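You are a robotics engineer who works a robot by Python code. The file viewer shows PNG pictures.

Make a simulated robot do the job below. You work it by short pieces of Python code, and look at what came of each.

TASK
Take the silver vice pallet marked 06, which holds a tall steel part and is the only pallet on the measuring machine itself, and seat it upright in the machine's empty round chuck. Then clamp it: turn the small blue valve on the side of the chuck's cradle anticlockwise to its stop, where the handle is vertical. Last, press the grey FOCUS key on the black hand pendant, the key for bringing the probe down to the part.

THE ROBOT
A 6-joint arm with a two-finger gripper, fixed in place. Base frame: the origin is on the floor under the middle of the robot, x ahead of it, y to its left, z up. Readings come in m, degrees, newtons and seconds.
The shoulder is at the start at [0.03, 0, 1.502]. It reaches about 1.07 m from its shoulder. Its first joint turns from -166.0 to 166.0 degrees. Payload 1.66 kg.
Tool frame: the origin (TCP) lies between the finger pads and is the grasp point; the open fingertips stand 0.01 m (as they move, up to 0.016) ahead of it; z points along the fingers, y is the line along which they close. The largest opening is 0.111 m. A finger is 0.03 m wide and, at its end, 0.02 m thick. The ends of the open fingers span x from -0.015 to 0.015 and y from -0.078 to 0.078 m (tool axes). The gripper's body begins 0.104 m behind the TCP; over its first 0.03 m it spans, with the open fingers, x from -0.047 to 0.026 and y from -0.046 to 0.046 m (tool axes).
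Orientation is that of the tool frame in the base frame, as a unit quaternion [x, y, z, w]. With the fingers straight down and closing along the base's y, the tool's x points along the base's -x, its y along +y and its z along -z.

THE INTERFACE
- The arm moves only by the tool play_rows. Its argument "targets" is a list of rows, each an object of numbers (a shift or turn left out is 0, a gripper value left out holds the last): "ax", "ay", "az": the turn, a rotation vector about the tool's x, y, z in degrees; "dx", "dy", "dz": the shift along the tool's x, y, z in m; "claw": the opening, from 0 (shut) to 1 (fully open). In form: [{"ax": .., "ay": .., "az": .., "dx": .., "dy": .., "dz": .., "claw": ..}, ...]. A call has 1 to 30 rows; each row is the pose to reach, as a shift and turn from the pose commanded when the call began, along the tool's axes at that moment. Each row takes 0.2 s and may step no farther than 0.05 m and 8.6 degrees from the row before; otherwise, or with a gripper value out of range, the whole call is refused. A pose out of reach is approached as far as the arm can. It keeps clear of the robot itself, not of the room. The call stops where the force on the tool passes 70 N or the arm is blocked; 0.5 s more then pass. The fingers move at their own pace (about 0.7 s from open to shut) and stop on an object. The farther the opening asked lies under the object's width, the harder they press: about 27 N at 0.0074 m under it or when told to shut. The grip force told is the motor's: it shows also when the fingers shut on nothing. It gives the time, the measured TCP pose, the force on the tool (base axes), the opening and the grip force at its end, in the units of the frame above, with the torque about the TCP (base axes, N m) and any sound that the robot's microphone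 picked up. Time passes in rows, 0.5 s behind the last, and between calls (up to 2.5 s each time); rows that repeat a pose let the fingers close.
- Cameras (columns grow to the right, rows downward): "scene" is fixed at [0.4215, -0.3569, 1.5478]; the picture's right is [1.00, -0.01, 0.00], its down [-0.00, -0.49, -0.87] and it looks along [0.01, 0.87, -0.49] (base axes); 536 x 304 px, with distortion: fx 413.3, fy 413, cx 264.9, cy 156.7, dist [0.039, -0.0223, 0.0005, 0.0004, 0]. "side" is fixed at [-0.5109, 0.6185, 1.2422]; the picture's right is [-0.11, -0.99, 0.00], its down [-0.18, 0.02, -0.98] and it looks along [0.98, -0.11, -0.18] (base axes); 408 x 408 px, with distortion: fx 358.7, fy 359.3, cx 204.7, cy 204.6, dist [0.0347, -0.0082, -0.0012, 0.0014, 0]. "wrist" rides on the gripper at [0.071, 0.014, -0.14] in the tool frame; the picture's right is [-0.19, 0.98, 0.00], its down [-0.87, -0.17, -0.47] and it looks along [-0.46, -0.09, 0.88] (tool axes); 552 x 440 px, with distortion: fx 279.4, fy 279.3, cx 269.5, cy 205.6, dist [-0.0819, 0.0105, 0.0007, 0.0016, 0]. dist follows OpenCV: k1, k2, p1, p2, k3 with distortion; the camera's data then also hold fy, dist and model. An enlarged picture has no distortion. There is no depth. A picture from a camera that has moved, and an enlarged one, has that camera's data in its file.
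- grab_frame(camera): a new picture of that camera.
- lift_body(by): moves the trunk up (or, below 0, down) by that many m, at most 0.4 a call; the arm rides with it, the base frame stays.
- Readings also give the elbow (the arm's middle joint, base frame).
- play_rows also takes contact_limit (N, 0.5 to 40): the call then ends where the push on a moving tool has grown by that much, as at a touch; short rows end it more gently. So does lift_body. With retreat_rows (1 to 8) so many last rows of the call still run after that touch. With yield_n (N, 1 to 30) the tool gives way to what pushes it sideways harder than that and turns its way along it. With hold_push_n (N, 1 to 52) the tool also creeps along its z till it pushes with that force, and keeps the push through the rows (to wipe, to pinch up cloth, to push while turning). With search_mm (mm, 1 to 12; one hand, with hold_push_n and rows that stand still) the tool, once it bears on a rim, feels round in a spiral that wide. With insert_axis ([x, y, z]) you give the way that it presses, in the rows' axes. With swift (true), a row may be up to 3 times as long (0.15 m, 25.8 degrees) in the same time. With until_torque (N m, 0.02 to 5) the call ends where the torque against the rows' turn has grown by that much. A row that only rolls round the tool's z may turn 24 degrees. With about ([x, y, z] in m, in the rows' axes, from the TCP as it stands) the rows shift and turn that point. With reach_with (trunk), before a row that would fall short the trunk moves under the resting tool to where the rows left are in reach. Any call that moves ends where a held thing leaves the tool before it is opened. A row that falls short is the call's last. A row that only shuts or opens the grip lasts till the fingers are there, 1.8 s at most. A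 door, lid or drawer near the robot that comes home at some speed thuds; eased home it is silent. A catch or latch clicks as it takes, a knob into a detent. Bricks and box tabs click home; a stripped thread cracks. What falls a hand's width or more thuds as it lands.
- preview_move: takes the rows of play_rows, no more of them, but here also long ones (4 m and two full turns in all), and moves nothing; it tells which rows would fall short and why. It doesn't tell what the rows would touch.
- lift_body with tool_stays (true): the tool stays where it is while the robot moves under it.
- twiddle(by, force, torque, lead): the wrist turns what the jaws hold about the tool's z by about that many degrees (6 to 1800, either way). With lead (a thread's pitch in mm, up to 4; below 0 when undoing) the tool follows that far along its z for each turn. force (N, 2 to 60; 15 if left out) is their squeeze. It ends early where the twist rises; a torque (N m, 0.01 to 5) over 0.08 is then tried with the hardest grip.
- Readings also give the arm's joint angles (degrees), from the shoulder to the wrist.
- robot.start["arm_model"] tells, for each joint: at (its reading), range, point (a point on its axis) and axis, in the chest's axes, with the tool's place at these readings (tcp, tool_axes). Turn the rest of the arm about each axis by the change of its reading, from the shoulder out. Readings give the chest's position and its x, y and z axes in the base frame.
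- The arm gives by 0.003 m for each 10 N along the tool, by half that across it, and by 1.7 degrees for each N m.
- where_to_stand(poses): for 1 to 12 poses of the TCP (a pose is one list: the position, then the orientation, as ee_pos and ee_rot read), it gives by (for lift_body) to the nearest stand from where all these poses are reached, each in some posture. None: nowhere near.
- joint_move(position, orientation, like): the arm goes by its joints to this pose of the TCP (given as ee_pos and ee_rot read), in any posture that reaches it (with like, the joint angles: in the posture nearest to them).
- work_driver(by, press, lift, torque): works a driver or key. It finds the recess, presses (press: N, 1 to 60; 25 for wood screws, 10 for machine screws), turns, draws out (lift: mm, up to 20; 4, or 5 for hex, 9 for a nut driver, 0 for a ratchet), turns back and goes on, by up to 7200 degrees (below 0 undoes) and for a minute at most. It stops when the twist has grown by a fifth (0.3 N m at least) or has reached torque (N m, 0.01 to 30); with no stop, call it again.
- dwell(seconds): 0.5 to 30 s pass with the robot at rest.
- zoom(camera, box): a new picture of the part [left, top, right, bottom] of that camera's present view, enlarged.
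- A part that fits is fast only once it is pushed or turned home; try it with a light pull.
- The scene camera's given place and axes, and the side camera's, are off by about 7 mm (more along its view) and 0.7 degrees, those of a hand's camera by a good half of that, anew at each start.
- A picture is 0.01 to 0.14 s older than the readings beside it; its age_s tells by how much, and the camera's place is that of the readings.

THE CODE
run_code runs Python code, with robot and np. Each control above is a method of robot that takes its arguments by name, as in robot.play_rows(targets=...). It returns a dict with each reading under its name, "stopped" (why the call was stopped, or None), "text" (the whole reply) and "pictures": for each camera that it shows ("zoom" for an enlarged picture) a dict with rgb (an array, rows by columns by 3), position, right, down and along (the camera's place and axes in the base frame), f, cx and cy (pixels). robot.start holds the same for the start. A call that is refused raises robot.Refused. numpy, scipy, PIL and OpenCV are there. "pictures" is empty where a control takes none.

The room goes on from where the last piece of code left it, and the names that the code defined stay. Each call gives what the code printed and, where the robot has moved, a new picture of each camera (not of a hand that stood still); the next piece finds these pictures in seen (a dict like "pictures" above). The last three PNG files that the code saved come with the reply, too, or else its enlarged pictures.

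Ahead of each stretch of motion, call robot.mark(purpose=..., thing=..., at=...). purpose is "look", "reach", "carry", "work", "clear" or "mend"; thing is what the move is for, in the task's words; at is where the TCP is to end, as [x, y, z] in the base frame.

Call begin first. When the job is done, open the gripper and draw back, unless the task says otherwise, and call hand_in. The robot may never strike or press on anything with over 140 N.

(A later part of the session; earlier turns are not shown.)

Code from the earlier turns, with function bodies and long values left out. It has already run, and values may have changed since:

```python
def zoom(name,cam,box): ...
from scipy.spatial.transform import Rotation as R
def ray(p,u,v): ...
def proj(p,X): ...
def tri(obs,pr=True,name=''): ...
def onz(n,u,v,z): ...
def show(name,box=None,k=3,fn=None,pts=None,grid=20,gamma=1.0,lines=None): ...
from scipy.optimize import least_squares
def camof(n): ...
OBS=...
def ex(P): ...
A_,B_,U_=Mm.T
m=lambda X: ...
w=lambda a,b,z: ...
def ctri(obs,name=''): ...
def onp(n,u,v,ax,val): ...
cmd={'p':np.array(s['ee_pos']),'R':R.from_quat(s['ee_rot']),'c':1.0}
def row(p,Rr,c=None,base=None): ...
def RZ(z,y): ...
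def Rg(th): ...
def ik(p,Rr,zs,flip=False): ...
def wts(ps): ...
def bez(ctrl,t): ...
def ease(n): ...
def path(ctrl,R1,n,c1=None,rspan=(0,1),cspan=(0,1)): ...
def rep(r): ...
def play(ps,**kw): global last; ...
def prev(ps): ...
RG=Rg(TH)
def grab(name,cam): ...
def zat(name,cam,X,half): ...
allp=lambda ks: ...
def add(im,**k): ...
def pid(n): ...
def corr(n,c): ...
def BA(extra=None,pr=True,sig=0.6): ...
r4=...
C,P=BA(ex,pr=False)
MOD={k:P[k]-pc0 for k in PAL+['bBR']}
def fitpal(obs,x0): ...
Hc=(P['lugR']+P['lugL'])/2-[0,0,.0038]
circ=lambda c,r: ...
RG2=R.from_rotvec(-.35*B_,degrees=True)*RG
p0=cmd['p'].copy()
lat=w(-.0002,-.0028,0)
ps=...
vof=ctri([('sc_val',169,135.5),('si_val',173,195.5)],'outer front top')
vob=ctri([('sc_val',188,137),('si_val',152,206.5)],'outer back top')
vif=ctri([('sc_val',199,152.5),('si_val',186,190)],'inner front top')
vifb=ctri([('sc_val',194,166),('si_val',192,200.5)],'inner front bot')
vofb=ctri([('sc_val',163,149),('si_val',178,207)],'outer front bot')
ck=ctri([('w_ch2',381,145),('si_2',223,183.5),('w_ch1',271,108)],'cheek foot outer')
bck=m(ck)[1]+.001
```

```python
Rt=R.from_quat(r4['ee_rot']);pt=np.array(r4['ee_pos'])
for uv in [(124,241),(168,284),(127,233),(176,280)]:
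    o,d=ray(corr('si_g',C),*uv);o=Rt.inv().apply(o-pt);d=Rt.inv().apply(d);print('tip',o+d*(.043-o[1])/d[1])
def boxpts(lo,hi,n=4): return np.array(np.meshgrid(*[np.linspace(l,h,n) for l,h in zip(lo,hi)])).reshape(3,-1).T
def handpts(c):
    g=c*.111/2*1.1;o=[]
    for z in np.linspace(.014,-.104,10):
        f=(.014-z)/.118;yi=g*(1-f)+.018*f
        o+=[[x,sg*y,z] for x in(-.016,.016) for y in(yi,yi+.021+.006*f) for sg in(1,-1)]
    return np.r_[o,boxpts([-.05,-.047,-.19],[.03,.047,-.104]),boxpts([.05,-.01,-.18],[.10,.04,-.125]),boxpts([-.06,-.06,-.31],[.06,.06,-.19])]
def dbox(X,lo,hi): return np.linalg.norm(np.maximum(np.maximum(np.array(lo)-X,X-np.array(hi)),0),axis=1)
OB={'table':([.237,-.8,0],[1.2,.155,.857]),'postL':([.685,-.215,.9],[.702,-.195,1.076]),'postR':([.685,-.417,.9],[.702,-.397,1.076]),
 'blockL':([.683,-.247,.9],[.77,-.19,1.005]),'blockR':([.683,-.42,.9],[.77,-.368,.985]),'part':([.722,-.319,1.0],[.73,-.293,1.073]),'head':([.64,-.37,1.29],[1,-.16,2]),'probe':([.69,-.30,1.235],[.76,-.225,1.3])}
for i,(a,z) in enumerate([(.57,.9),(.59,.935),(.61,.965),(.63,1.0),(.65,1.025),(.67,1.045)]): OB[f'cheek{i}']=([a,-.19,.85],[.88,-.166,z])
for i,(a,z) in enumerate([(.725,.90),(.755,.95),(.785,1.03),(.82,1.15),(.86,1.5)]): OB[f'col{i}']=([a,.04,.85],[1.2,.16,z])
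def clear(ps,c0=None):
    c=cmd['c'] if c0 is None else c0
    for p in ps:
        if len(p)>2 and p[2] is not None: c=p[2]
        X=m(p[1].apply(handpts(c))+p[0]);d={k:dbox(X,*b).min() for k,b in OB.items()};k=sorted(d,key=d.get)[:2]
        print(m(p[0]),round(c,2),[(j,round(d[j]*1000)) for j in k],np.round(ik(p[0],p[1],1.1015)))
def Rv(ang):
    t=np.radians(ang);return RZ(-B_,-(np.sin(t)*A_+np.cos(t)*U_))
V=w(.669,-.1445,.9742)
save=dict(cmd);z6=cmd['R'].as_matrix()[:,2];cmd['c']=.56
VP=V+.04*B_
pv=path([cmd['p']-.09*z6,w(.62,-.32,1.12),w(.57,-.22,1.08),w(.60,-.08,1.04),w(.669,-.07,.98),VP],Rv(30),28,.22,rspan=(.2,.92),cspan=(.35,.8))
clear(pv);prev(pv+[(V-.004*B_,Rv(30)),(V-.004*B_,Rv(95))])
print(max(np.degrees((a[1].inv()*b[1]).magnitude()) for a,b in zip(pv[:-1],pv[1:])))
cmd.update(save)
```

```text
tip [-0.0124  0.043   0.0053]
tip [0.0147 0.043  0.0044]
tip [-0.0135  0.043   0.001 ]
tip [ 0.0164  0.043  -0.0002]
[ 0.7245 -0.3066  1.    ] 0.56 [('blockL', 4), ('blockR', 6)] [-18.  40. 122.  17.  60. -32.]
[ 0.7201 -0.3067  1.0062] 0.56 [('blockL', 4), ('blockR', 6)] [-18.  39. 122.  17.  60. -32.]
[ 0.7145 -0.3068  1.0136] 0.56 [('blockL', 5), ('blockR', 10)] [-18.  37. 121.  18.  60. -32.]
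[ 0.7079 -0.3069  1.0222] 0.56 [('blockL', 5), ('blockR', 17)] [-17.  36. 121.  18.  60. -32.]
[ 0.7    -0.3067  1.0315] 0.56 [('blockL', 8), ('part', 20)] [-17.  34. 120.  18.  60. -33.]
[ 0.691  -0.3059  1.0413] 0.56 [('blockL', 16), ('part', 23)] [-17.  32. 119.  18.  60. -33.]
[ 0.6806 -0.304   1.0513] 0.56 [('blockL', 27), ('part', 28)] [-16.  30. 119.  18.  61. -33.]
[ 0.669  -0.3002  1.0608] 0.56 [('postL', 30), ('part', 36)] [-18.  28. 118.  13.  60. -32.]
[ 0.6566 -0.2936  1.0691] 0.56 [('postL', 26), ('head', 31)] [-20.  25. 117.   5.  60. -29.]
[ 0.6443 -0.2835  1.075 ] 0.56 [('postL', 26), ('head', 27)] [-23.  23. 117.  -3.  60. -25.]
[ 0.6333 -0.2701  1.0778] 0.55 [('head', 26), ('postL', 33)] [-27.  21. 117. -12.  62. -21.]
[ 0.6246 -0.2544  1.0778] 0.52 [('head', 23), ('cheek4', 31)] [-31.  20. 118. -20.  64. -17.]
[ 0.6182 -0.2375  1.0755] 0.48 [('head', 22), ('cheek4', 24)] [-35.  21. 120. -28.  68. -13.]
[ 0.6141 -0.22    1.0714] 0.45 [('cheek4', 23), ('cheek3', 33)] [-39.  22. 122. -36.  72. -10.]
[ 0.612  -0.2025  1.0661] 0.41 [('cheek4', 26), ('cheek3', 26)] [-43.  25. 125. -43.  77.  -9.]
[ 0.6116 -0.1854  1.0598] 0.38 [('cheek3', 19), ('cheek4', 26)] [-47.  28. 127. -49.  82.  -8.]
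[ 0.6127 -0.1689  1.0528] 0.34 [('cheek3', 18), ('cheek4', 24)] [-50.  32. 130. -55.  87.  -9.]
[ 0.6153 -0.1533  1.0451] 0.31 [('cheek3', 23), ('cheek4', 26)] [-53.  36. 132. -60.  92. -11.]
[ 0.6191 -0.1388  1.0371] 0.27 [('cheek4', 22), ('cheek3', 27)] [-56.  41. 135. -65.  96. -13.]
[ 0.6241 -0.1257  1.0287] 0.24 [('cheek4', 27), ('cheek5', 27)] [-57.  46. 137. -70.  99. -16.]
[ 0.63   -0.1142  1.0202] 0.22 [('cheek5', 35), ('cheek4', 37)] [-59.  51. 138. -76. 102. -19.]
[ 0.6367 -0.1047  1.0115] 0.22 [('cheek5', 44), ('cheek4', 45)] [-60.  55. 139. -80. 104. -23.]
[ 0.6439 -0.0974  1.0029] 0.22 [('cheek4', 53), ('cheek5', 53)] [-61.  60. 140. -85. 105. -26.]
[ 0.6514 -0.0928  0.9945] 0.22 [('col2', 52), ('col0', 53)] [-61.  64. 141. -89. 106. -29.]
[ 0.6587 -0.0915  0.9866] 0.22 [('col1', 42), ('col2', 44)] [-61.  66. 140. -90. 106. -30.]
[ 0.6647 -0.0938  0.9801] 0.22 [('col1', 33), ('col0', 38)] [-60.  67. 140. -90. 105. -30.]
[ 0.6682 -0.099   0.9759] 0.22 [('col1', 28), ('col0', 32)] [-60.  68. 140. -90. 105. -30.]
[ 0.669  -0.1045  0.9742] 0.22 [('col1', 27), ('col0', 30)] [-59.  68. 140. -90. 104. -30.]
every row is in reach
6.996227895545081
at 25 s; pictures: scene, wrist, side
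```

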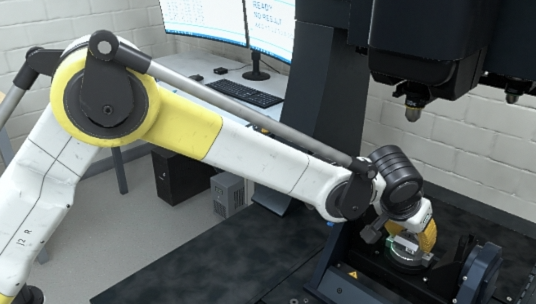

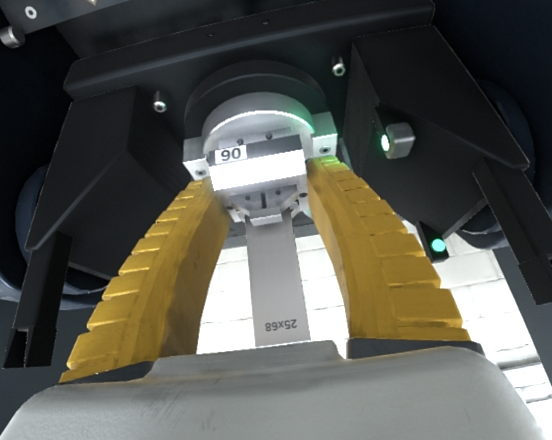

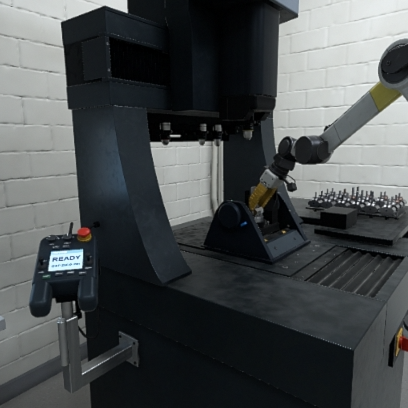

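```python
OUT=w(.66,-.305,1.055)
robot.mark(purpose='clear',thing='vice pallet 06',at=OUT.tolist())
pa=[(cmd['p'],cmd['R'],.54)]+[(p[0],p[1],.54) for p in path([cmd['p']-.055*z6,OUT],RG,7)]
r7=play(pa)
VP=V+.032*B_
pv=path([w(.585,-.29,1.075),w(.56,-.20,1.06),w(.60,-.085,1.02),w(.669,-.08,.976),VP],Rv(30),23,.22,rspan=(.04,.92),cspan=(.15,.7))
clear(pv)
if not r7['stopped'] and r7['gripper_width']>.055 and prev(pv).startswith('every'):
    robot.mark(purpose='reach',thing='small blue valve',at=V.tolist())
    r8=play(pv)
    zat('w_v','wrist',V-.01*B_,70)
    zat('si_v','side',V,34)
    zat('sc_p','scene',w(.726,-.306,1.01),70)
    VPT=np.array([vof,vob,vif,vifb,vofb])
    show(corr('w_v',C),None,2,fn='a.png',gamma=.6,pts=VPT)
    show(corr('si_v',C),None,2,fn='b.png',gamma=.7,grid=40)
    show(corr('sc_p',C),None,2,fn='c.png',gamma=.8,grid=20,pts=[Hc-[0,0,.0007]+MOD[k] for k in MOD])
```

```text
stopped: None | m [ 0.6582 -0.3041  1.0549] | F(m) [0.2121 0.495  0.2   ] | M(m) [ 0.0071 -0.0071 -0.02  ] | w 0.0606 1.5 | q [-15.4, 27.6, 0.0, 120.1, 18.2, 60.8, -34.4] [-0.0006, -0.0002, 1.1015]
["joints allow a turn about the tool's z of: [200.0, -130.0]"]
  err mm [-1.825   0.9441 -0.1   ] deg [-0.2667 -0.0129  0.0568]
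[ 0.6545 -0.3037  1.0564] 0.54 [('postL', 36), ('postR', 40)] [-15.  27. 120.  19.  61. -35.]
[ 0.6472 -0.3014  1.0581] 0.54 [('postL', 36), ('postR', 45)] [-15.  26. 120.  18.  61. -35.]
[ 0.6385 -0.2975  1.0599] 0.54 [('postL', 38), ('postR', 52)] [-17.  24. 120.  13.  60. -33.]
[ 0.6289 -0.2915  1.0614] 0.54 [('postL', 42), ('cheek5', 53)] [-19.  22. 120.   8.  60. -31.]
[ 0.6193 -0.2831  1.0624] 0.54 [('cheek4', 48), ('postL', 48)] [-21.  20. 120.   1.  60. -28.]
[ 0.6104 -0.2721  1.0624] 0.51 [('cheek4', 42), ('cheek5', 52)] [-24.  19. 121.  -6.  61. -24.]
[ 0.6029 -0.2589  1.0613] 0.48 [('cheek4', 39), ('cheek3', 44)] [-28.  18. 122. -14.  62. -20.]
[ 0.5974 -0.2439  1.0591] 0.45 [('cheek3', 36), ('cheek4', 38)] [-32.  18. 123. -22.  65. -16.]
[ 0.5939 -0.2278  1.0559] 0.42 [('cheek3', 30), ('cheek4', 40)] [-36.  19. 125. -30.  69. -12.]
[ 0.5925 -0.2111  1.0517] 0.39 [('cheek3', 28), ('cheek4', 42)] [-40.  21. 127. -37.  73. -10.]
[ 0.593  -0.1942  1.0467] 0.35 [('cheek3', 26), ('cheek4', 42)] [-45.  24. 129. -44.  78.  -8.]
[ 0.5954 -0.1776  1.041 ] 0.32 [('cheek3', 25), ('cheek2', 36)] [-48.  28. 132. -50.  84.  -8.]
[ 0.5994 -0.1617  1.0346] 0.29 [('cheek3', 21), ('cheek4', 33)] [-52.  33. 134. -55.  89.  -9.]
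[ 0.6049 -0.1468  1.0278] 0.25 [('cheek3', 22), ('cheek4', 25)] [-54.  38. 136. -61.  93. -11.]
[ 0.6118 -0.1332  1.0205] 0.22 [('cheek4', 22), ('cheek3', 28)] [-56.  43. 138. -66.  97. -13.]
[ 0.6197 -0.1214  1.013 ] 0.22 [('cheek4', 26), ('cheek5', 33)] [-58.  48. 139. -72. 100. -17.]
[ 0.6285 -0.1116  1.0054] 0.22 [('cheek4', 36), ('cheek5', 38)] [-59.  53. 140. -77. 103. -20.]
[ 0.6378 -0.1042  0.9978] 0.22 [('cheek4', 45), ('cheek5', 45)] [-60.  58. 141. -82. 104. -24.]
[ 0.6473 -0.0996  0.9904] 0.22 [('cheek4', 50), ('cheek5', 51)] [-60.  62. 141. -86. 105. -27.]
[ 0.6564 -0.0985  0.9837] 0.22 [('col1', 42), ('table', 45)] [-60.  66. 141. -90. 105. -30.]
[ 0.6639 -0.1012  0.9783] 0.22 [('col1', 33), ('col0', 36)] [-60.  67. 141. -90. 105. -30.]
[ 0.6681 -0.1069  0.9751] 0.22 [('col1', 28), ('col0', 32)] [-59.  68. 140. -90. 104. -30.]
[ 0.669  -0.1125  0.9742] 0.22 [('col1', 27), ('col0', 30)] [-59.  68. 141. -90. 104. -30.]
every row is in reach
stopped: None | m [ 0.6684 -0.1126  0.9737] | F(m) [-0.8485 -0.5657  0.7   ] | M(m) [-0.0283  0.      0.03  ] | w 0.0252 2.4 | q [-58.8, 68.6, 0.0, 140.7, -90.3, 103.8, -30.0] [-0.0005, -0.0002, 1.1015]
["joints allow a turn about the tool's z of: [200.0, -140.0]"]
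  err mm [-0.572  -0.1421 -0.5   ] deg [-0.2732 -0.1145 -0.2031]
w_v 3.89 times; it has an f, cx and cy of its own (443, 552, 3)
si_v 6.01 times; it has an f, cx and cy of its own (408, 408, 3)
sc_p 3.88 times; it has an f, cx and cy of its own (306, 536, 3)
at 32 s; pictures: scene, wrist, side, a.png, b.png, c.png
```

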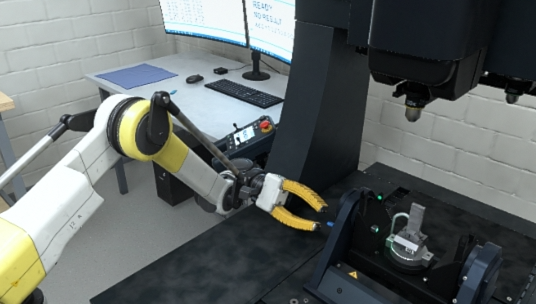

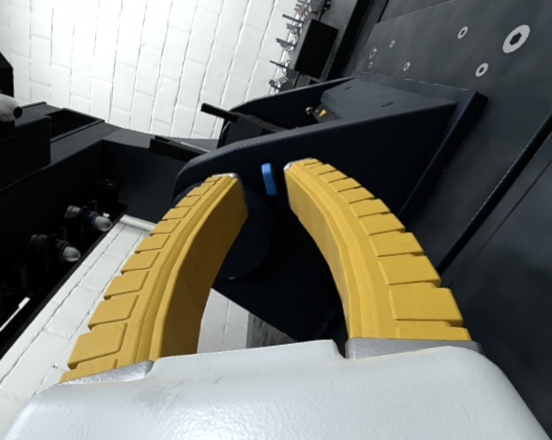

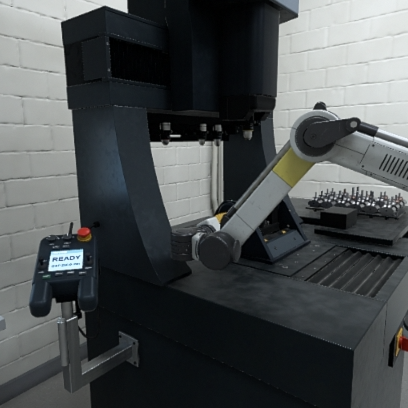

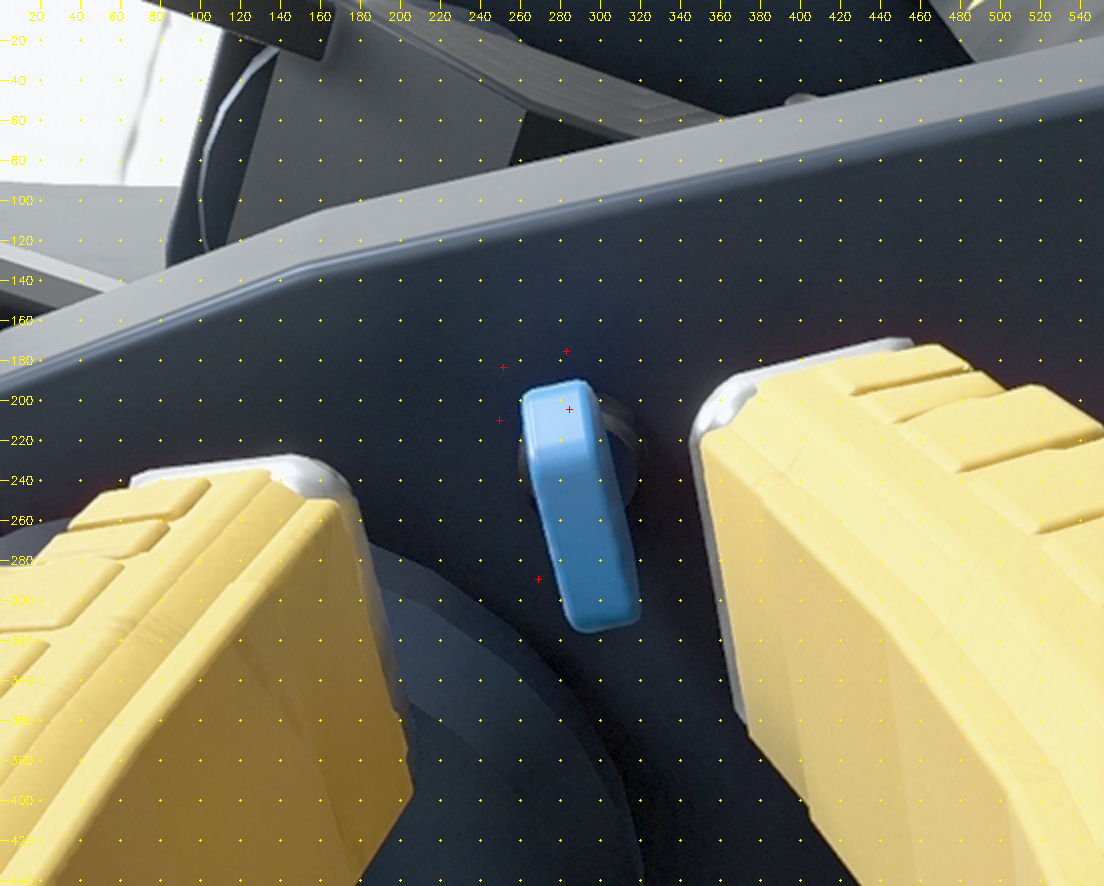

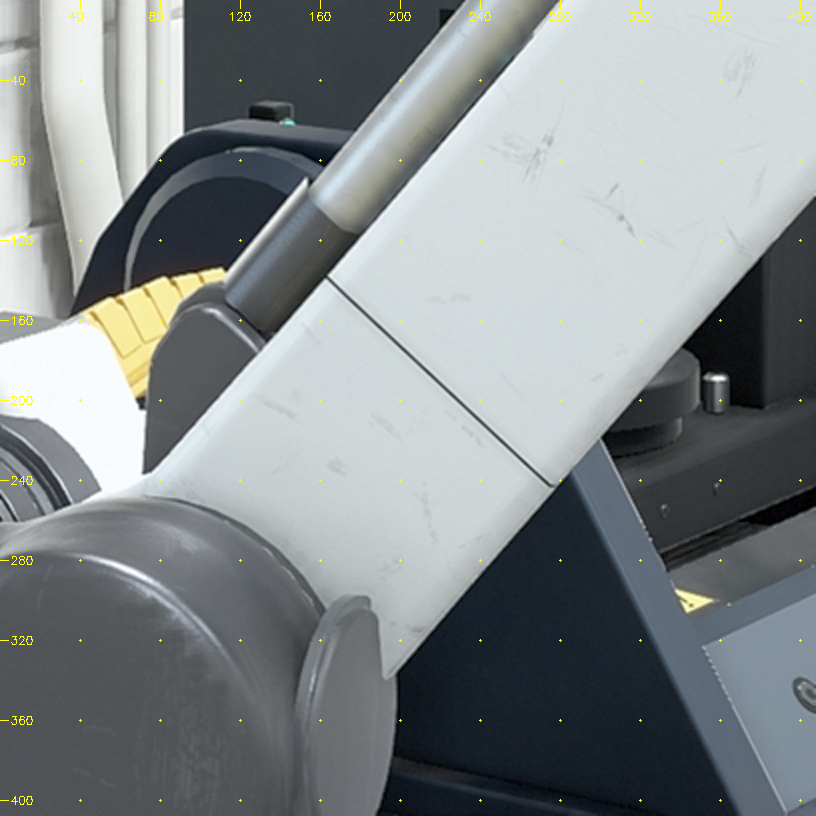

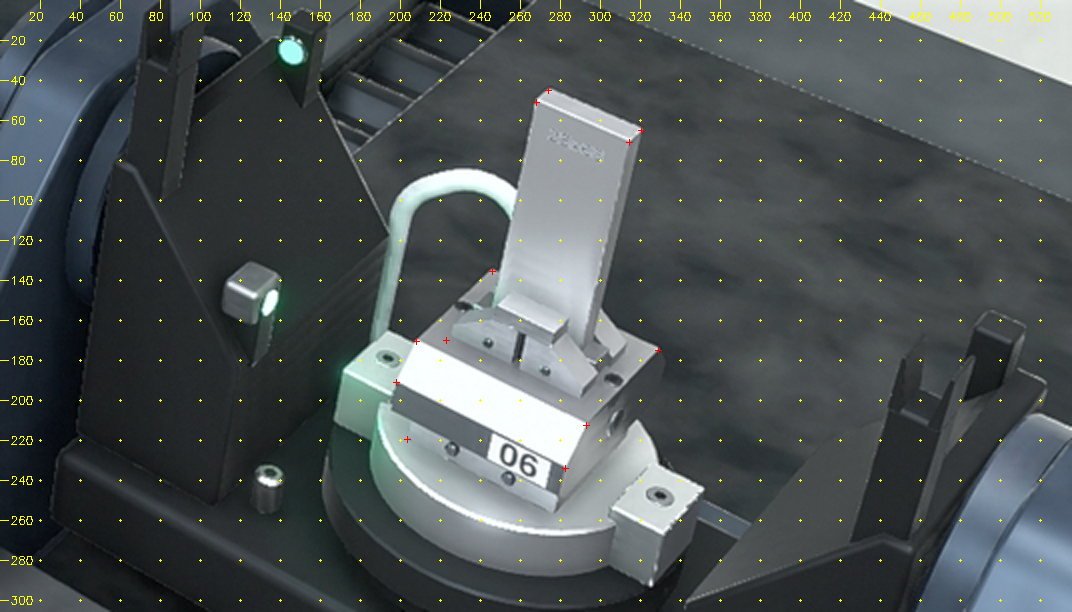

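```python
zat('w_v2','wrist',(P['tb']+P['t3']+P['ts'])/3,80)
zat('sc_v','scene',V+.02*B_,45)
show(corr('w_v2',C),None,2,fn='a.png',gamma=.8,pts=allp(['ts','tb','t2','t3']))
Rt=R.from_quat(r8['ee_rot']);pt=np.array(r8['ee_pos'])
show(corr('sc_v',C),[120,30,420,270],3.5,fn='b.png',gamma=.7,pts=pt+Rt.apply([[.0125,y,z] for y in(-.012,.012) for z in(0,.005,.01,.015)]))
show(corr('w_v',C),[160,160,400,440],4,fn='c.png',gamma=.5,grid=10)
```

```text
w_v2 2.90 times; it has an f, cx and cy of its own (443, 552, 3)
sc_v 5.97 times; it has an f, cx and cy of its own (306, 536, 3)
at 32 s; pictures: a.png, b.png, c.png
```

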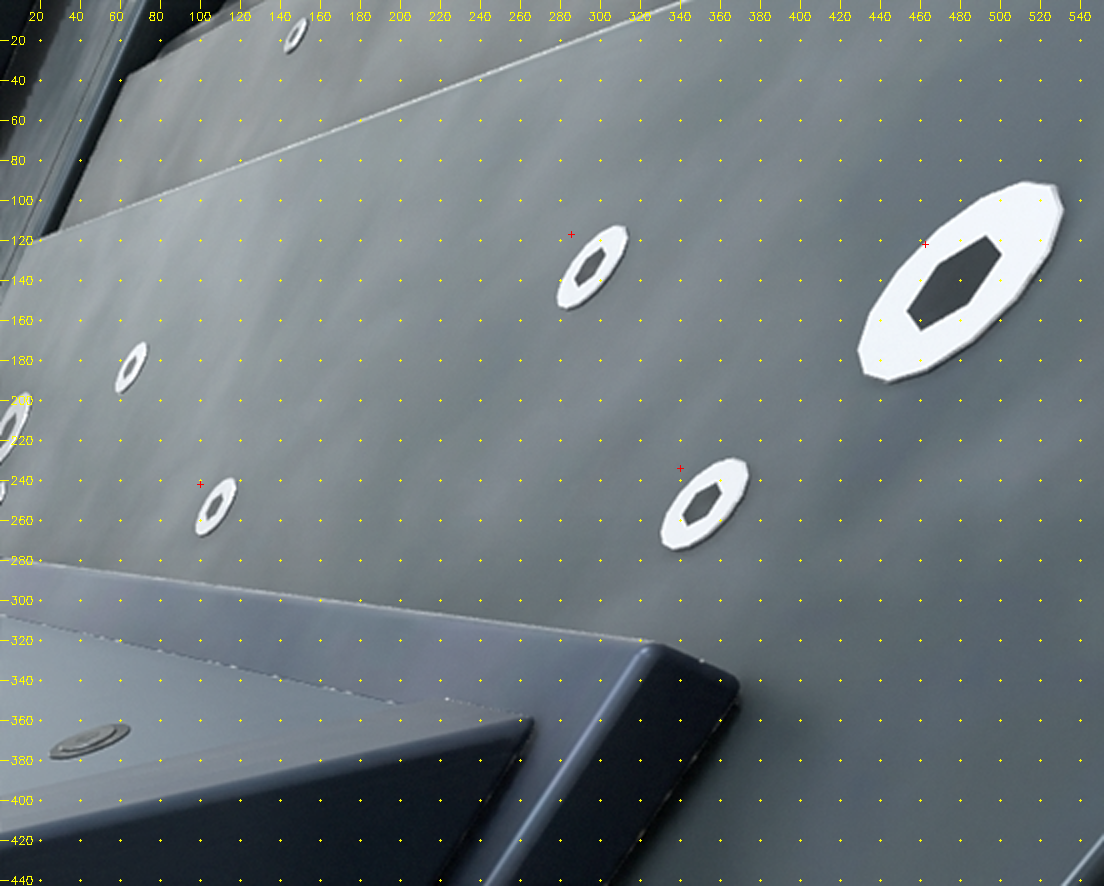

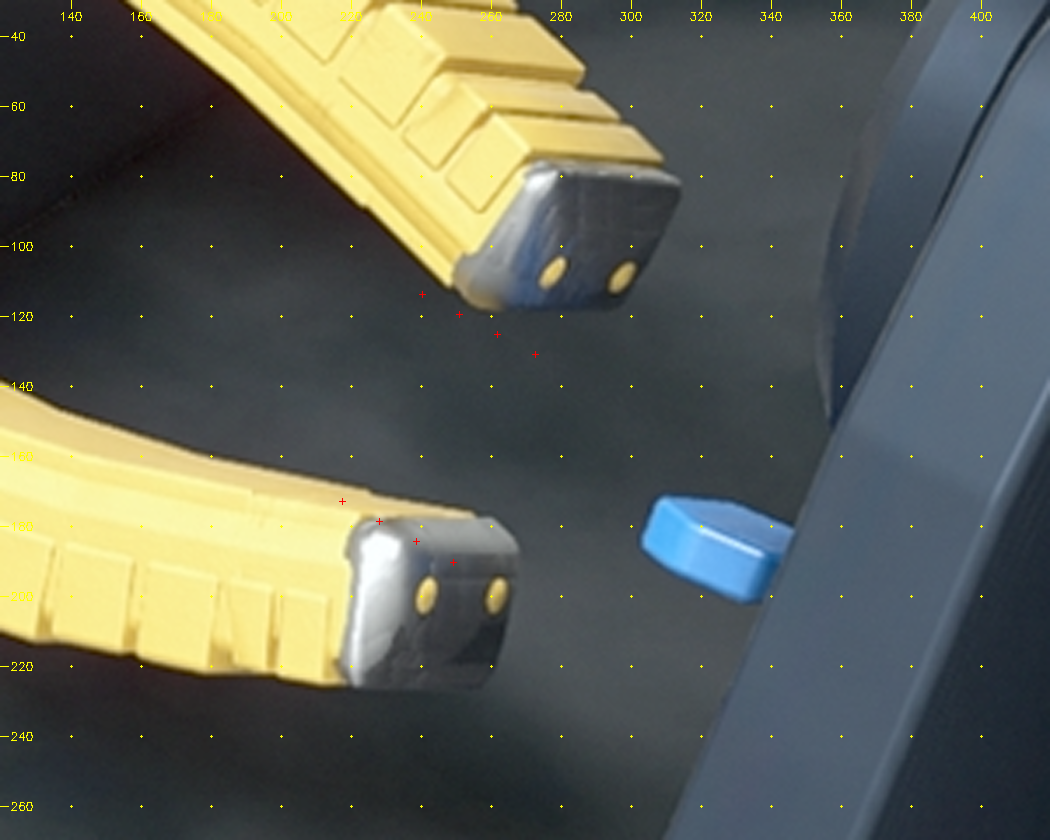

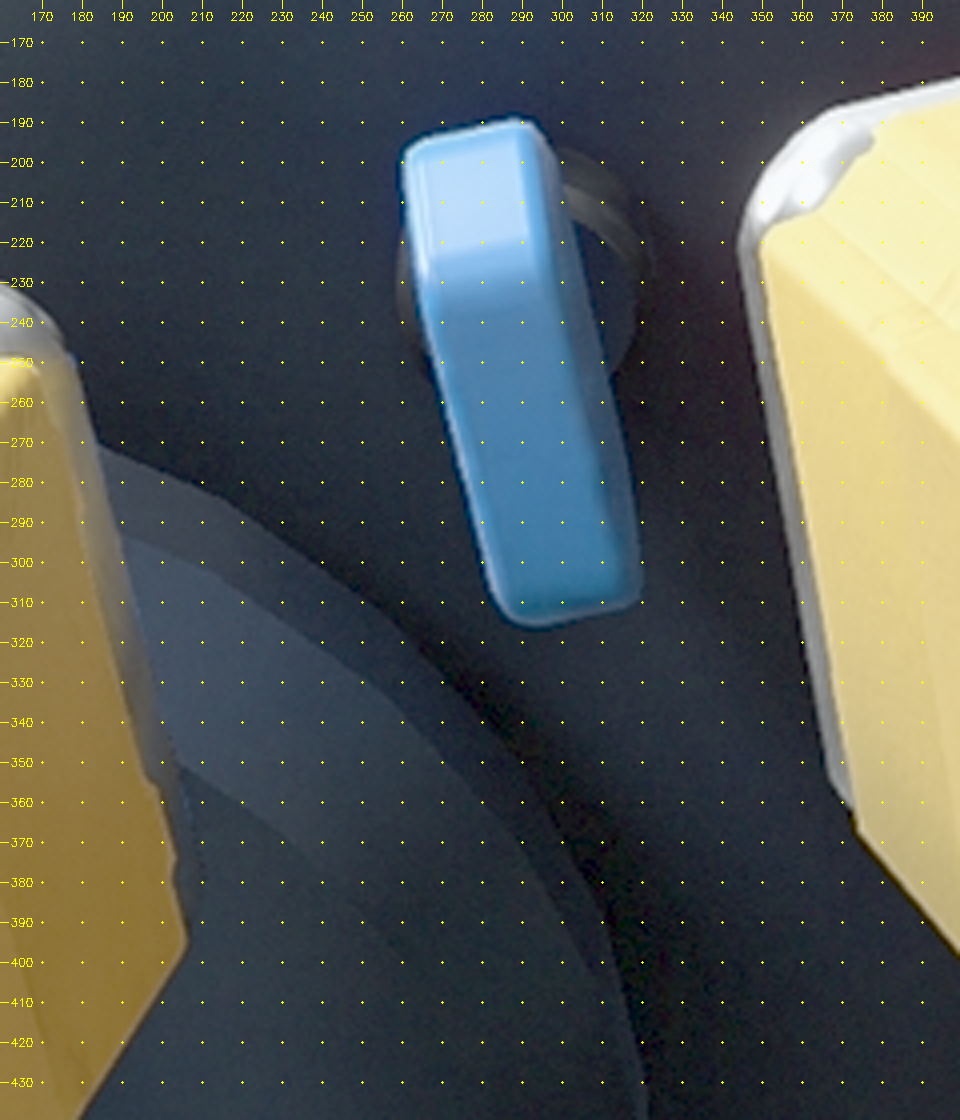

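```python
add('w_v2',tb=(477,141),ts=(351.3,252),t2=(295,133.5),t3=(107.3,253),screwA=(45,369.5))
OBS['gU']=[('w_v',168,251),('sc_v',249,112)]
OBS['gD']=[('w_v',350.5,219),('sc_v',222,178)]
OBS['vof']=[('sc_val',169,135.5),('si_val',173,195.5),('w_v',264.5,230)]
OBS['vofb']=[('sc_val',163,149),('si_val',178,207),('w_v',298,226)]
import inspect
src=None
def BA2(extra,spos=.001,srot=.15,sig=.6):
    names=[n for n in OBS if len(OBS[n])>1];X0=np.array([P[n] if n in P else tri(OBS[n],False) for n in names])
    ims=sorted({o[0] for n in names for o in OBS[n]})
    keys=['scene','side','wrist']+sorted({pid(i) for i in ims if pid(i)});K=6*len(keys)
    by={im:np.array([(i,o[1],o[2]) for i,n in enumerate(names) for o in OBS[n] if o[0]==im]) for im in ims}
    def un(x): return dict(zip(keys,x[:K].reshape(-1,6))),x[K:].reshape(-1,3)
    sg=np.array([.004,.004,.007,*[np.radians(.42)]*3]);sp=np.array([spos]*3+[np.radians(srot)]*3)
    def f(x):
        c,X=un(x);r=[]
        for im in ims:
            a=by[im];r.append(((proj(corr(im,c),X[a[:,0].astype(int)])-a[:,1:])/sig).ravel())
        r+= [c['scene']/sg,c['side']/sg,c['wrist']/(sg*.55)]+[c[k]/sp for k in keys[3:]]
        r.append(np.array(extra(dict(zip(names,X)))))
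        return np.concatenate(r)
    so=least_squares(f,np.r_[np.concatenate([C.get(k,np.zeros(6)) for k in keys]),X0.ravel()],x_scale=0.001,max_nfev=30)
    c,X=un(so.x)
    for k in c: print(k if isinstance(k,str) else 'pose',c[k][:3]*1000,np.degrees(c[k][3:]))
    return c,dict(zip(names,X))
Cold,Pold=C,P
C,P=BA2(ex)
def pp(ns):
    for n in ns: print(n,m(P[n]),[round(float(np.linalg.norm(proj(corr(o[0],C),P[n])[0]-o[1:])),1) for o in OBS[n]])
pp(['tb','ts','t2','t3','gU','gD','vof','vofb','FOCUS','lugR','lugL'])
tl=lambda X:Rt.inv().apply(X-pt)
print('pads',tl(P['gU']),tl(P['gD']))
vc=ctri([('w_v',289,269.5),('si_val',165,206.5),('sc_val',176,143.5)],'outer face centre');print(tl(vc))
hub=ctri([('w_v',290.5,229),('si_val',184,200)],'hub');print(tl(hub))
ck=ctri([('w_ch2',381,145),('si_2',223,183.5),('w_ch1',271,108),('w_v2',266,359)],'cheek foot outer')
# cover's flat face: find the b where both views give the same circle
def fitc(Q):
    Q=np.array(Q)[:,[0,2]];s_=np.linalg.lstsq(np.c_[2*Q,np.ones(len(Q))],(Q**2).sum(1),rcond=None)[0];return s_[:2],np.sqrt(s_[2]+s_[:2]@s_[:2])
for b in(-.158,-.155,-.152,-.149,-.146):
    c_,r_=fitc([onp('si_s',*uv,1,b) for uv in [(123.5,265),(16,252),(66,195.5),(72,325),(105,217),(110,308),(30,300),(30,212)]])
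    print(b,c_,r_,[round(np.linalg.norm(onp('w_v',*uv,1,b)[[0,2]]-c_),4) for uv in[(204,351),(240,376),(270,410)]])
```

```text
scene [0.6014 1.2585 4.438 ] [-0.0752  0.6395  0.2825]
side [ 2.5741  2.4034 -3.5309] [ 0.2621 -0.0916  0.5399]
wrist [1.7042 1.5578 1.8784] [-0.1206  0.175  -0.1183]
pose [ 1.4457  0.5946 -0.2084] [-0.121   0.0332 -0.03  ]
pose [-0.6066  0.3891  0.6901] [-0.0666  0.0813 -0.0107]
pose [-0.8366  0.0887 -0.0031] [ 0.0273  0.0878 -0.002 ]
pose [ 0.0635 -0.5999 -0.4132] [ 0.0288 -0.0672 -0.0996]
pose [ 0.286  -0.1507  0.0613] [ 0.0807 -0.0613  0.0925]
tb [ 0.5322 -0.1676  0.8546] [0.6, 0.3, 0.5, 0.2, 0.1, 0.2]
ts [ 0.5532 -0.1826  0.8545] [0.3, 0.2, 0.1, 0.3, 0.2, 0.2]
t2 [ 0.5242 -0.2317  0.8546] [0.3, 0.0, 0.3, 0.2]
t3 [ 0.5551 -0.3048  0.8548] [0.1, 0.3, 0.1]
gU [ 0.6633 -0.1189  0.993 ] [0.2, 0.4]
gD [ 0.6499 -0.1186  0.97  ] [0.4, 1.1]
vof [ 0.666  -0.1457  0.9782] [0.4, 0.9, 0.5]
vofb [ 0.6633 -0.1453  0.9732] [1.0, 0.8, 0.2]
FOCUS [0.8489 0.3816 0.9303] [0.3, 0.5, 0.1, 0.3, 0.3]
lugR [ 0.728  -0.3457  0.9689] [0.1, 0.2, 0.2, 0.4]
lugL [ 0.7284 -0.2677  0.9688] [0.1, 0.2]
pads [ 0.014  -0.0142  0.0063] [0.0141 0.0125 0.006 ]
outer face centre [ 0.6713 -0.1456  0.9718] [0.1 0.  0.1]
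[-0.0036  0.0003  0.033 ]
hub [ 0.6714 -0.1647  0.9717] [0. 0.]
[-0.0039  0.0004  0.052 ]
cheek foot outer [ 0.5812 -0.167   0.8683] [1.  0.9 0.8 0.8]
-0.158 [0.7358 0.9887] 0.03828816400129239 [np.float64(0.0387), np.float64(0.0387), np.float64(0.0386)]
-0.155 [0.7337 0.9895] 0.03816827276108313 [np.float64(0.0384), np.float64(0.0385), np.float64(0.0385)]
-0.152 [0.7316 0.9903] 0.03804838152089211 [np.float64(0.0381), np.float64(0.0383), np.float64(0.0384)]
-0.149 [0.7295 0.9911] 0.03792849028070195 [np.float64(0.0377), np.float64(0.0381), np.float64(0.0383)]
-0.146 [0.7274 0.9919] 0.037808599040483296 [np.float64(0.0374), np.float64(0.0379), np.float64(0.0382)]
at 32 s; pictures: none, as the robot has not moved
```

```python
for nm,o in [('capU',[('sc_v',273,78),('w_v',66,238)]),('capD',[('sc_v',221,226),('w_v',455,170)]),('ribU',[('sc_v',269.5,73),('w_v',50,246)]),('ribD',[('sc_v',212,225),('w_v',470,173)])]:
    print(tl(ctri(o,nm)))
show(corr('sc_v',C),[150,20,400,250],4,fn='b.png',gamma=.55,grid=10)
zat('sc_cov','scene',w(.72,-.16,1.0),45)
def circb(c,r,b): return np.array([w(c[0]+r*np.cos(t),b,c[1]+r*np.sin(t)) for t in np.linspace(0,2*np.pi,60)])
def f(x):
    c=x[:2];r=[]
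    for im,uvs,b,rad in [('si_s',[(123.5,265),(16,252),(66,195.5),(72,325),(105,217),(110,308),(30,300),(30,212)],x[2],x[3]),
      ('w_v',[(204,351),(240,376),(270,410)],x[2],x[3]),
      ('si_s',[(137.5,265),(118,210),(12.5,250),(130,298)],x[4],x[5]),('w_v',[(192,294),(215,304),(250,327)],x[4],x[5]),
      ('si_s',[(145.5,262),(130,215),(138,290)],x[6],x[5]),('w_v',[(186,271),(217,284),(255,311),(285,345),(310,392),(320,435)],x[6],x[5])]:
        r+=[np.linalg.norm(onp(im,*uv,1,b)[[0,2]]-c)-rad for uv in uvs]
    return np.array(r)*1000
so=least_squares(f,[.729,.991,-.149,.038,-.157,.046,-.167],x_scale=.001);cv=so.x;print(cv,np.round(so.fun,1))
L=[circb(cv[:2],cv[3],cv[2]),circb(cv[:2],cv[5],cv[4]),circb(cv[:2],cv[5],cv[6])]
show(corr('sc_cov',C),[130,20,400,290],3.5,fn='a.png',gamma=.5,lines=L)
show(corr('si_s',C),[0,150,260,400],3.5,fn='c.png',grid=20,gamma=.5,lines=L)
```

```text
capU [ 0.6689 -0.1244  1.008 ] [0.2 0.2]
[ 0.0166 -0.0299  0.0119]
capD [ 0.6404 -0.1264  0.9569] [0.1 0.1]
[0.0158 0.0286 0.0137]
ribU [ 0.6696 -0.1222  1.0093] [0.3 0.3]
[ 0.0167 -0.0315  0.0097]
ribD [ 0.6394 -0.1229  0.9557] [0.2 0.2]
[0.0162 0.0301 0.0103]
sc_cov 5.99 times; it has an f, cx and cy of its own (306, 536, 3)
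[ 0.7249  0.993  -0.1423  0.0377 -0.1474  0.0436 -0.155 ] [ 0.1 -0.4  0.1  0.1  0.1 -0.3  0.7 -0.5 -0.5  0.1  0.6  0.1  0.6 -0.  -0.9 -0.4  0.   0.4  0.6  0.3 -1.8 -0.2  0.3  0.4  0.3  0.2  0.2]
at 32 s; pictures: b.png, a.png, c.png
```

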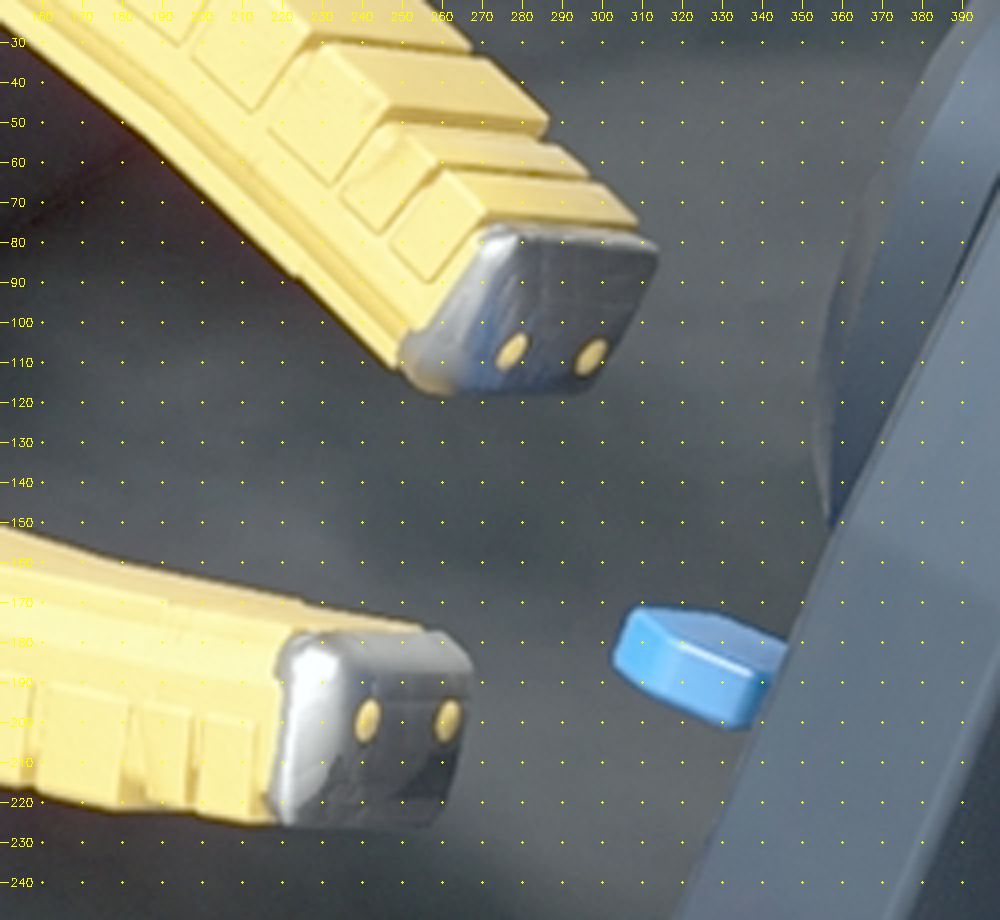

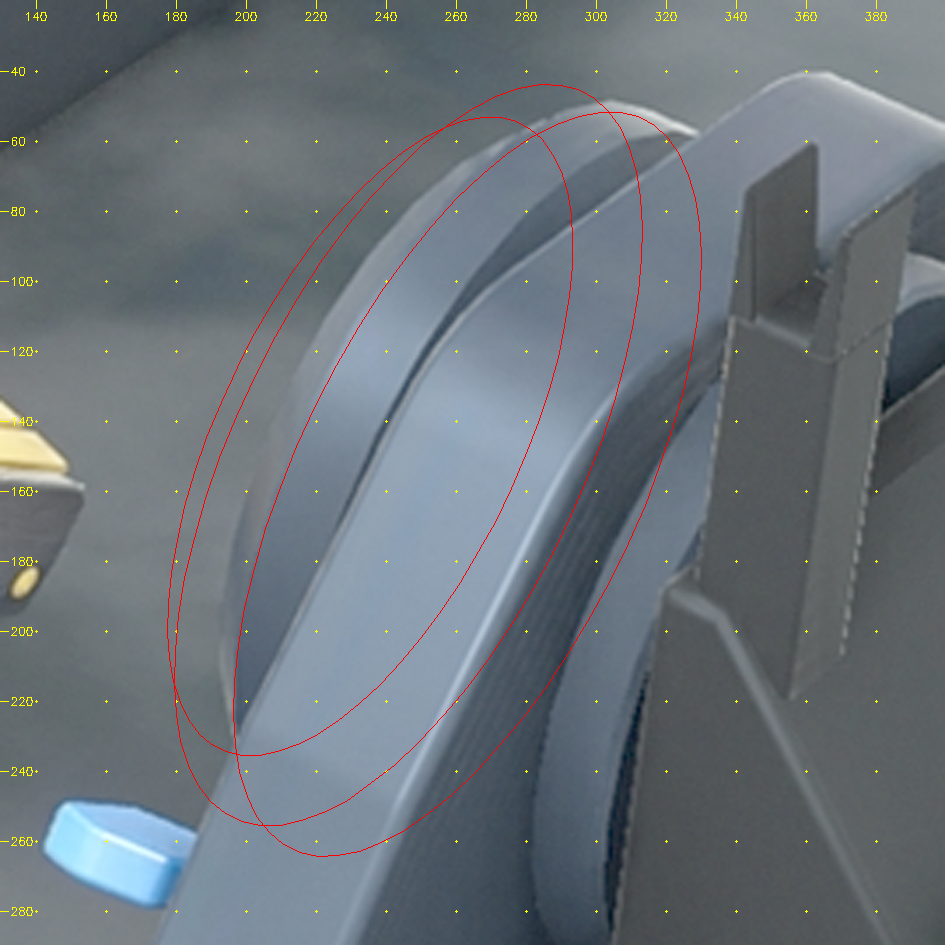

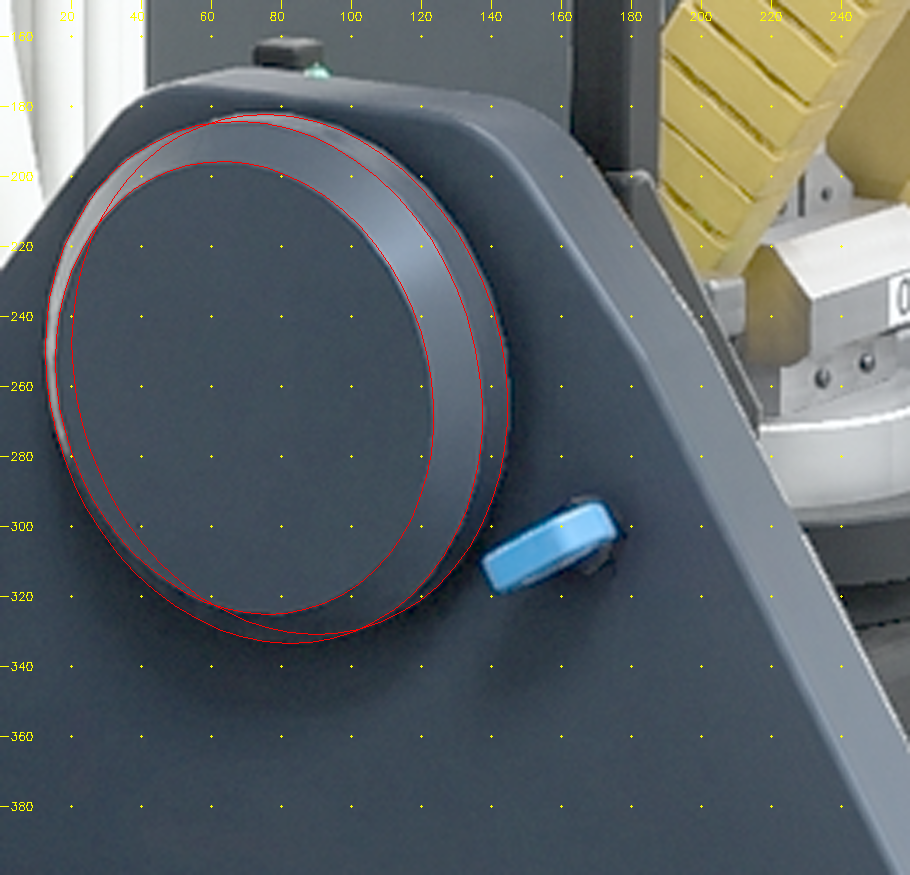

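```python
def circb(c,r,b,n=60): return np.array([w(c[0]+r*np.cos(t),b,c[1]+r*np.sin(t)) for t in np.linspace(0,2*np.pi,n)])
cams={k:corr(k,C) for k in['si_s','w_v','sc_cov']}
def segd(Q,p):
    a,b=Q[:-1],Q[1:];t=np.clip(((p-a)*(b-a)).sum(1)/((b-a)**2).sum(1),0,1);d=a+t[:,None]*(b-a)-p;i=np.argmin((d**2).sum(1));e=(b-a)[i]
    return (e[0]*d[i,1]-e[1]*d[i,0])/np.linalg.norm(e)
def f(x):
    c=x[:2];r=[]
    for im,uvs,b,rad in [('si_s',[(123.5,265),(16,252),(66,195.5),(72,325),(105,217),(110,308),(30,300),(30,212)],x[2],x[3]),
      ('w_v',[(204,351),(240,376),(270,410)],x[2],x[3]),
      ('si_s',[(137.5,265),(118,210),(12.5,250),(130,298)],x[4],x[5]),('w_v',[(192,294),(215,304),(250,327)],x[4],x[5]),
      ('sc_cov',[(195.5,200),(208,148),(229,102),(262,63),(300,49)],x[4],x[5]),
      ('sc_cov',[(192.5,196),(203,148),(222,106)],x[2],x[3]),
      ('sc_cov',[(228,162),(250,116),(280,76),(315,57)],x[6],x[5]),
      ('si_s',[(145.5,262),(138,290)],x[6],x[5]),('w_v',[(186,271),(217,284),(255,311),(285,345),(310,392),(320,435)],x[6],x[5])]:
        Q=proj(cams[im],circb(c,rad,b,200))
        r+=[segd(Q,np.array(uv,float))/(3 if im=='w_v' else 1) for uv in uvs]
    return np.array(r)
so=least_squares(f,[.729,.991,-.149,.038,-.155,.044,-.164],x_scale=.001);cv=so.x;print(cv,np.round(so.fun,1))
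print('rel to valve',cv[:2]-m(vc)[[0,2]],cv[[2,4,6]]-m(vc)[1])
L=[circb(cv[:2],cv[3],cv[2]),circb(cv[:2],cv[5],cv[4]),circb(cv[:2],cv[5],cv[6])]
show(corr('sc_cov',C),[130,20,400,290],3,fn='a.png',gamma=.5,lines=L)
# fingertip profile: scene rays onto known x planes (tool axes)
for nm,uv,xx in [('U pad',(249,112),.014),('U dot1',(277.5,107.5),.0075),('U dot2',(297.5,108.5),-.0045),('U far outer',(313,83),-.011),('U far apex',(297,117),-.008),('D dot1',(241.5,199.5),.0075),('D dot2',(261.5,199.5),-.0045),('D far pad',(254,176),-.010),('D far outer',(258,225),-.011)]:
    o,d=ray(corr('sc_v',C),*uv);o=tl(o);d=Rt.inv().apply(d);print(nm,o+d*(xx-o[0])/d[0],d)
print(tl(ctri([('sc_v',254,176),('w_v',374,366)],'D far pad')))
```

```text
[ 0.7277  0.9919 -0.1466  0.0378 -0.1514  0.0437 -0.1604] [-0.1 -0.2  0.3  0.3 -0.  -0.6  1.3 -0.6 -0.7  0.2  0.9  0.5  1.2  0.1 -1.2  0.6  1.1  1.4  2.   0.2 -2.3 -2.   2.   1.3  0.5 -1.3  1.2  0.3 -1.1  0.4 -0.1
 -3.6  0.1  0.7  0.7  0.3  0.1  0.2]
rel to valve [0.0564 0.0201] [-0.001  -0.0058 -0.0147]
U pad [ 0.014  -0.014   0.0064] [-0.8652  0.1836 -0.4666]
U dot1 [ 0.0075 -0.0192  0.0132] [-0.8707  0.1778 -0.4585]
U dot2 [-0.0045 -0.0199  0.0148] [-0.8746  0.1752 -0.4521]
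U far outer [-0.011  -0.03    0.0136] [-0.8773  0.1637 -0.4512]
U far apex [-0.008  -0.0162  0.0141] [-0.8746  0.1783 -0.4509]
D dot1 [0.0075 0.0181 0.0132] [-0.8639  0.2161 -0.4549]
D dot2 [-0.0045  0.0174  0.0147] [-0.8679  0.2131 -0.4487]
D far pad [-0.01    0.0121  0.0053] [-0.8665  0.2059 -0.4548]
D far outer [-0.011   0.0283  0.0139] [-0.8671  0.2227 -0.4457]
D far pad [ 0.6708 -0.1182  0.9584] [0. 0.]
[-0.0097  0.0121  0.0055]
at 32 s; pictures: a.png
```

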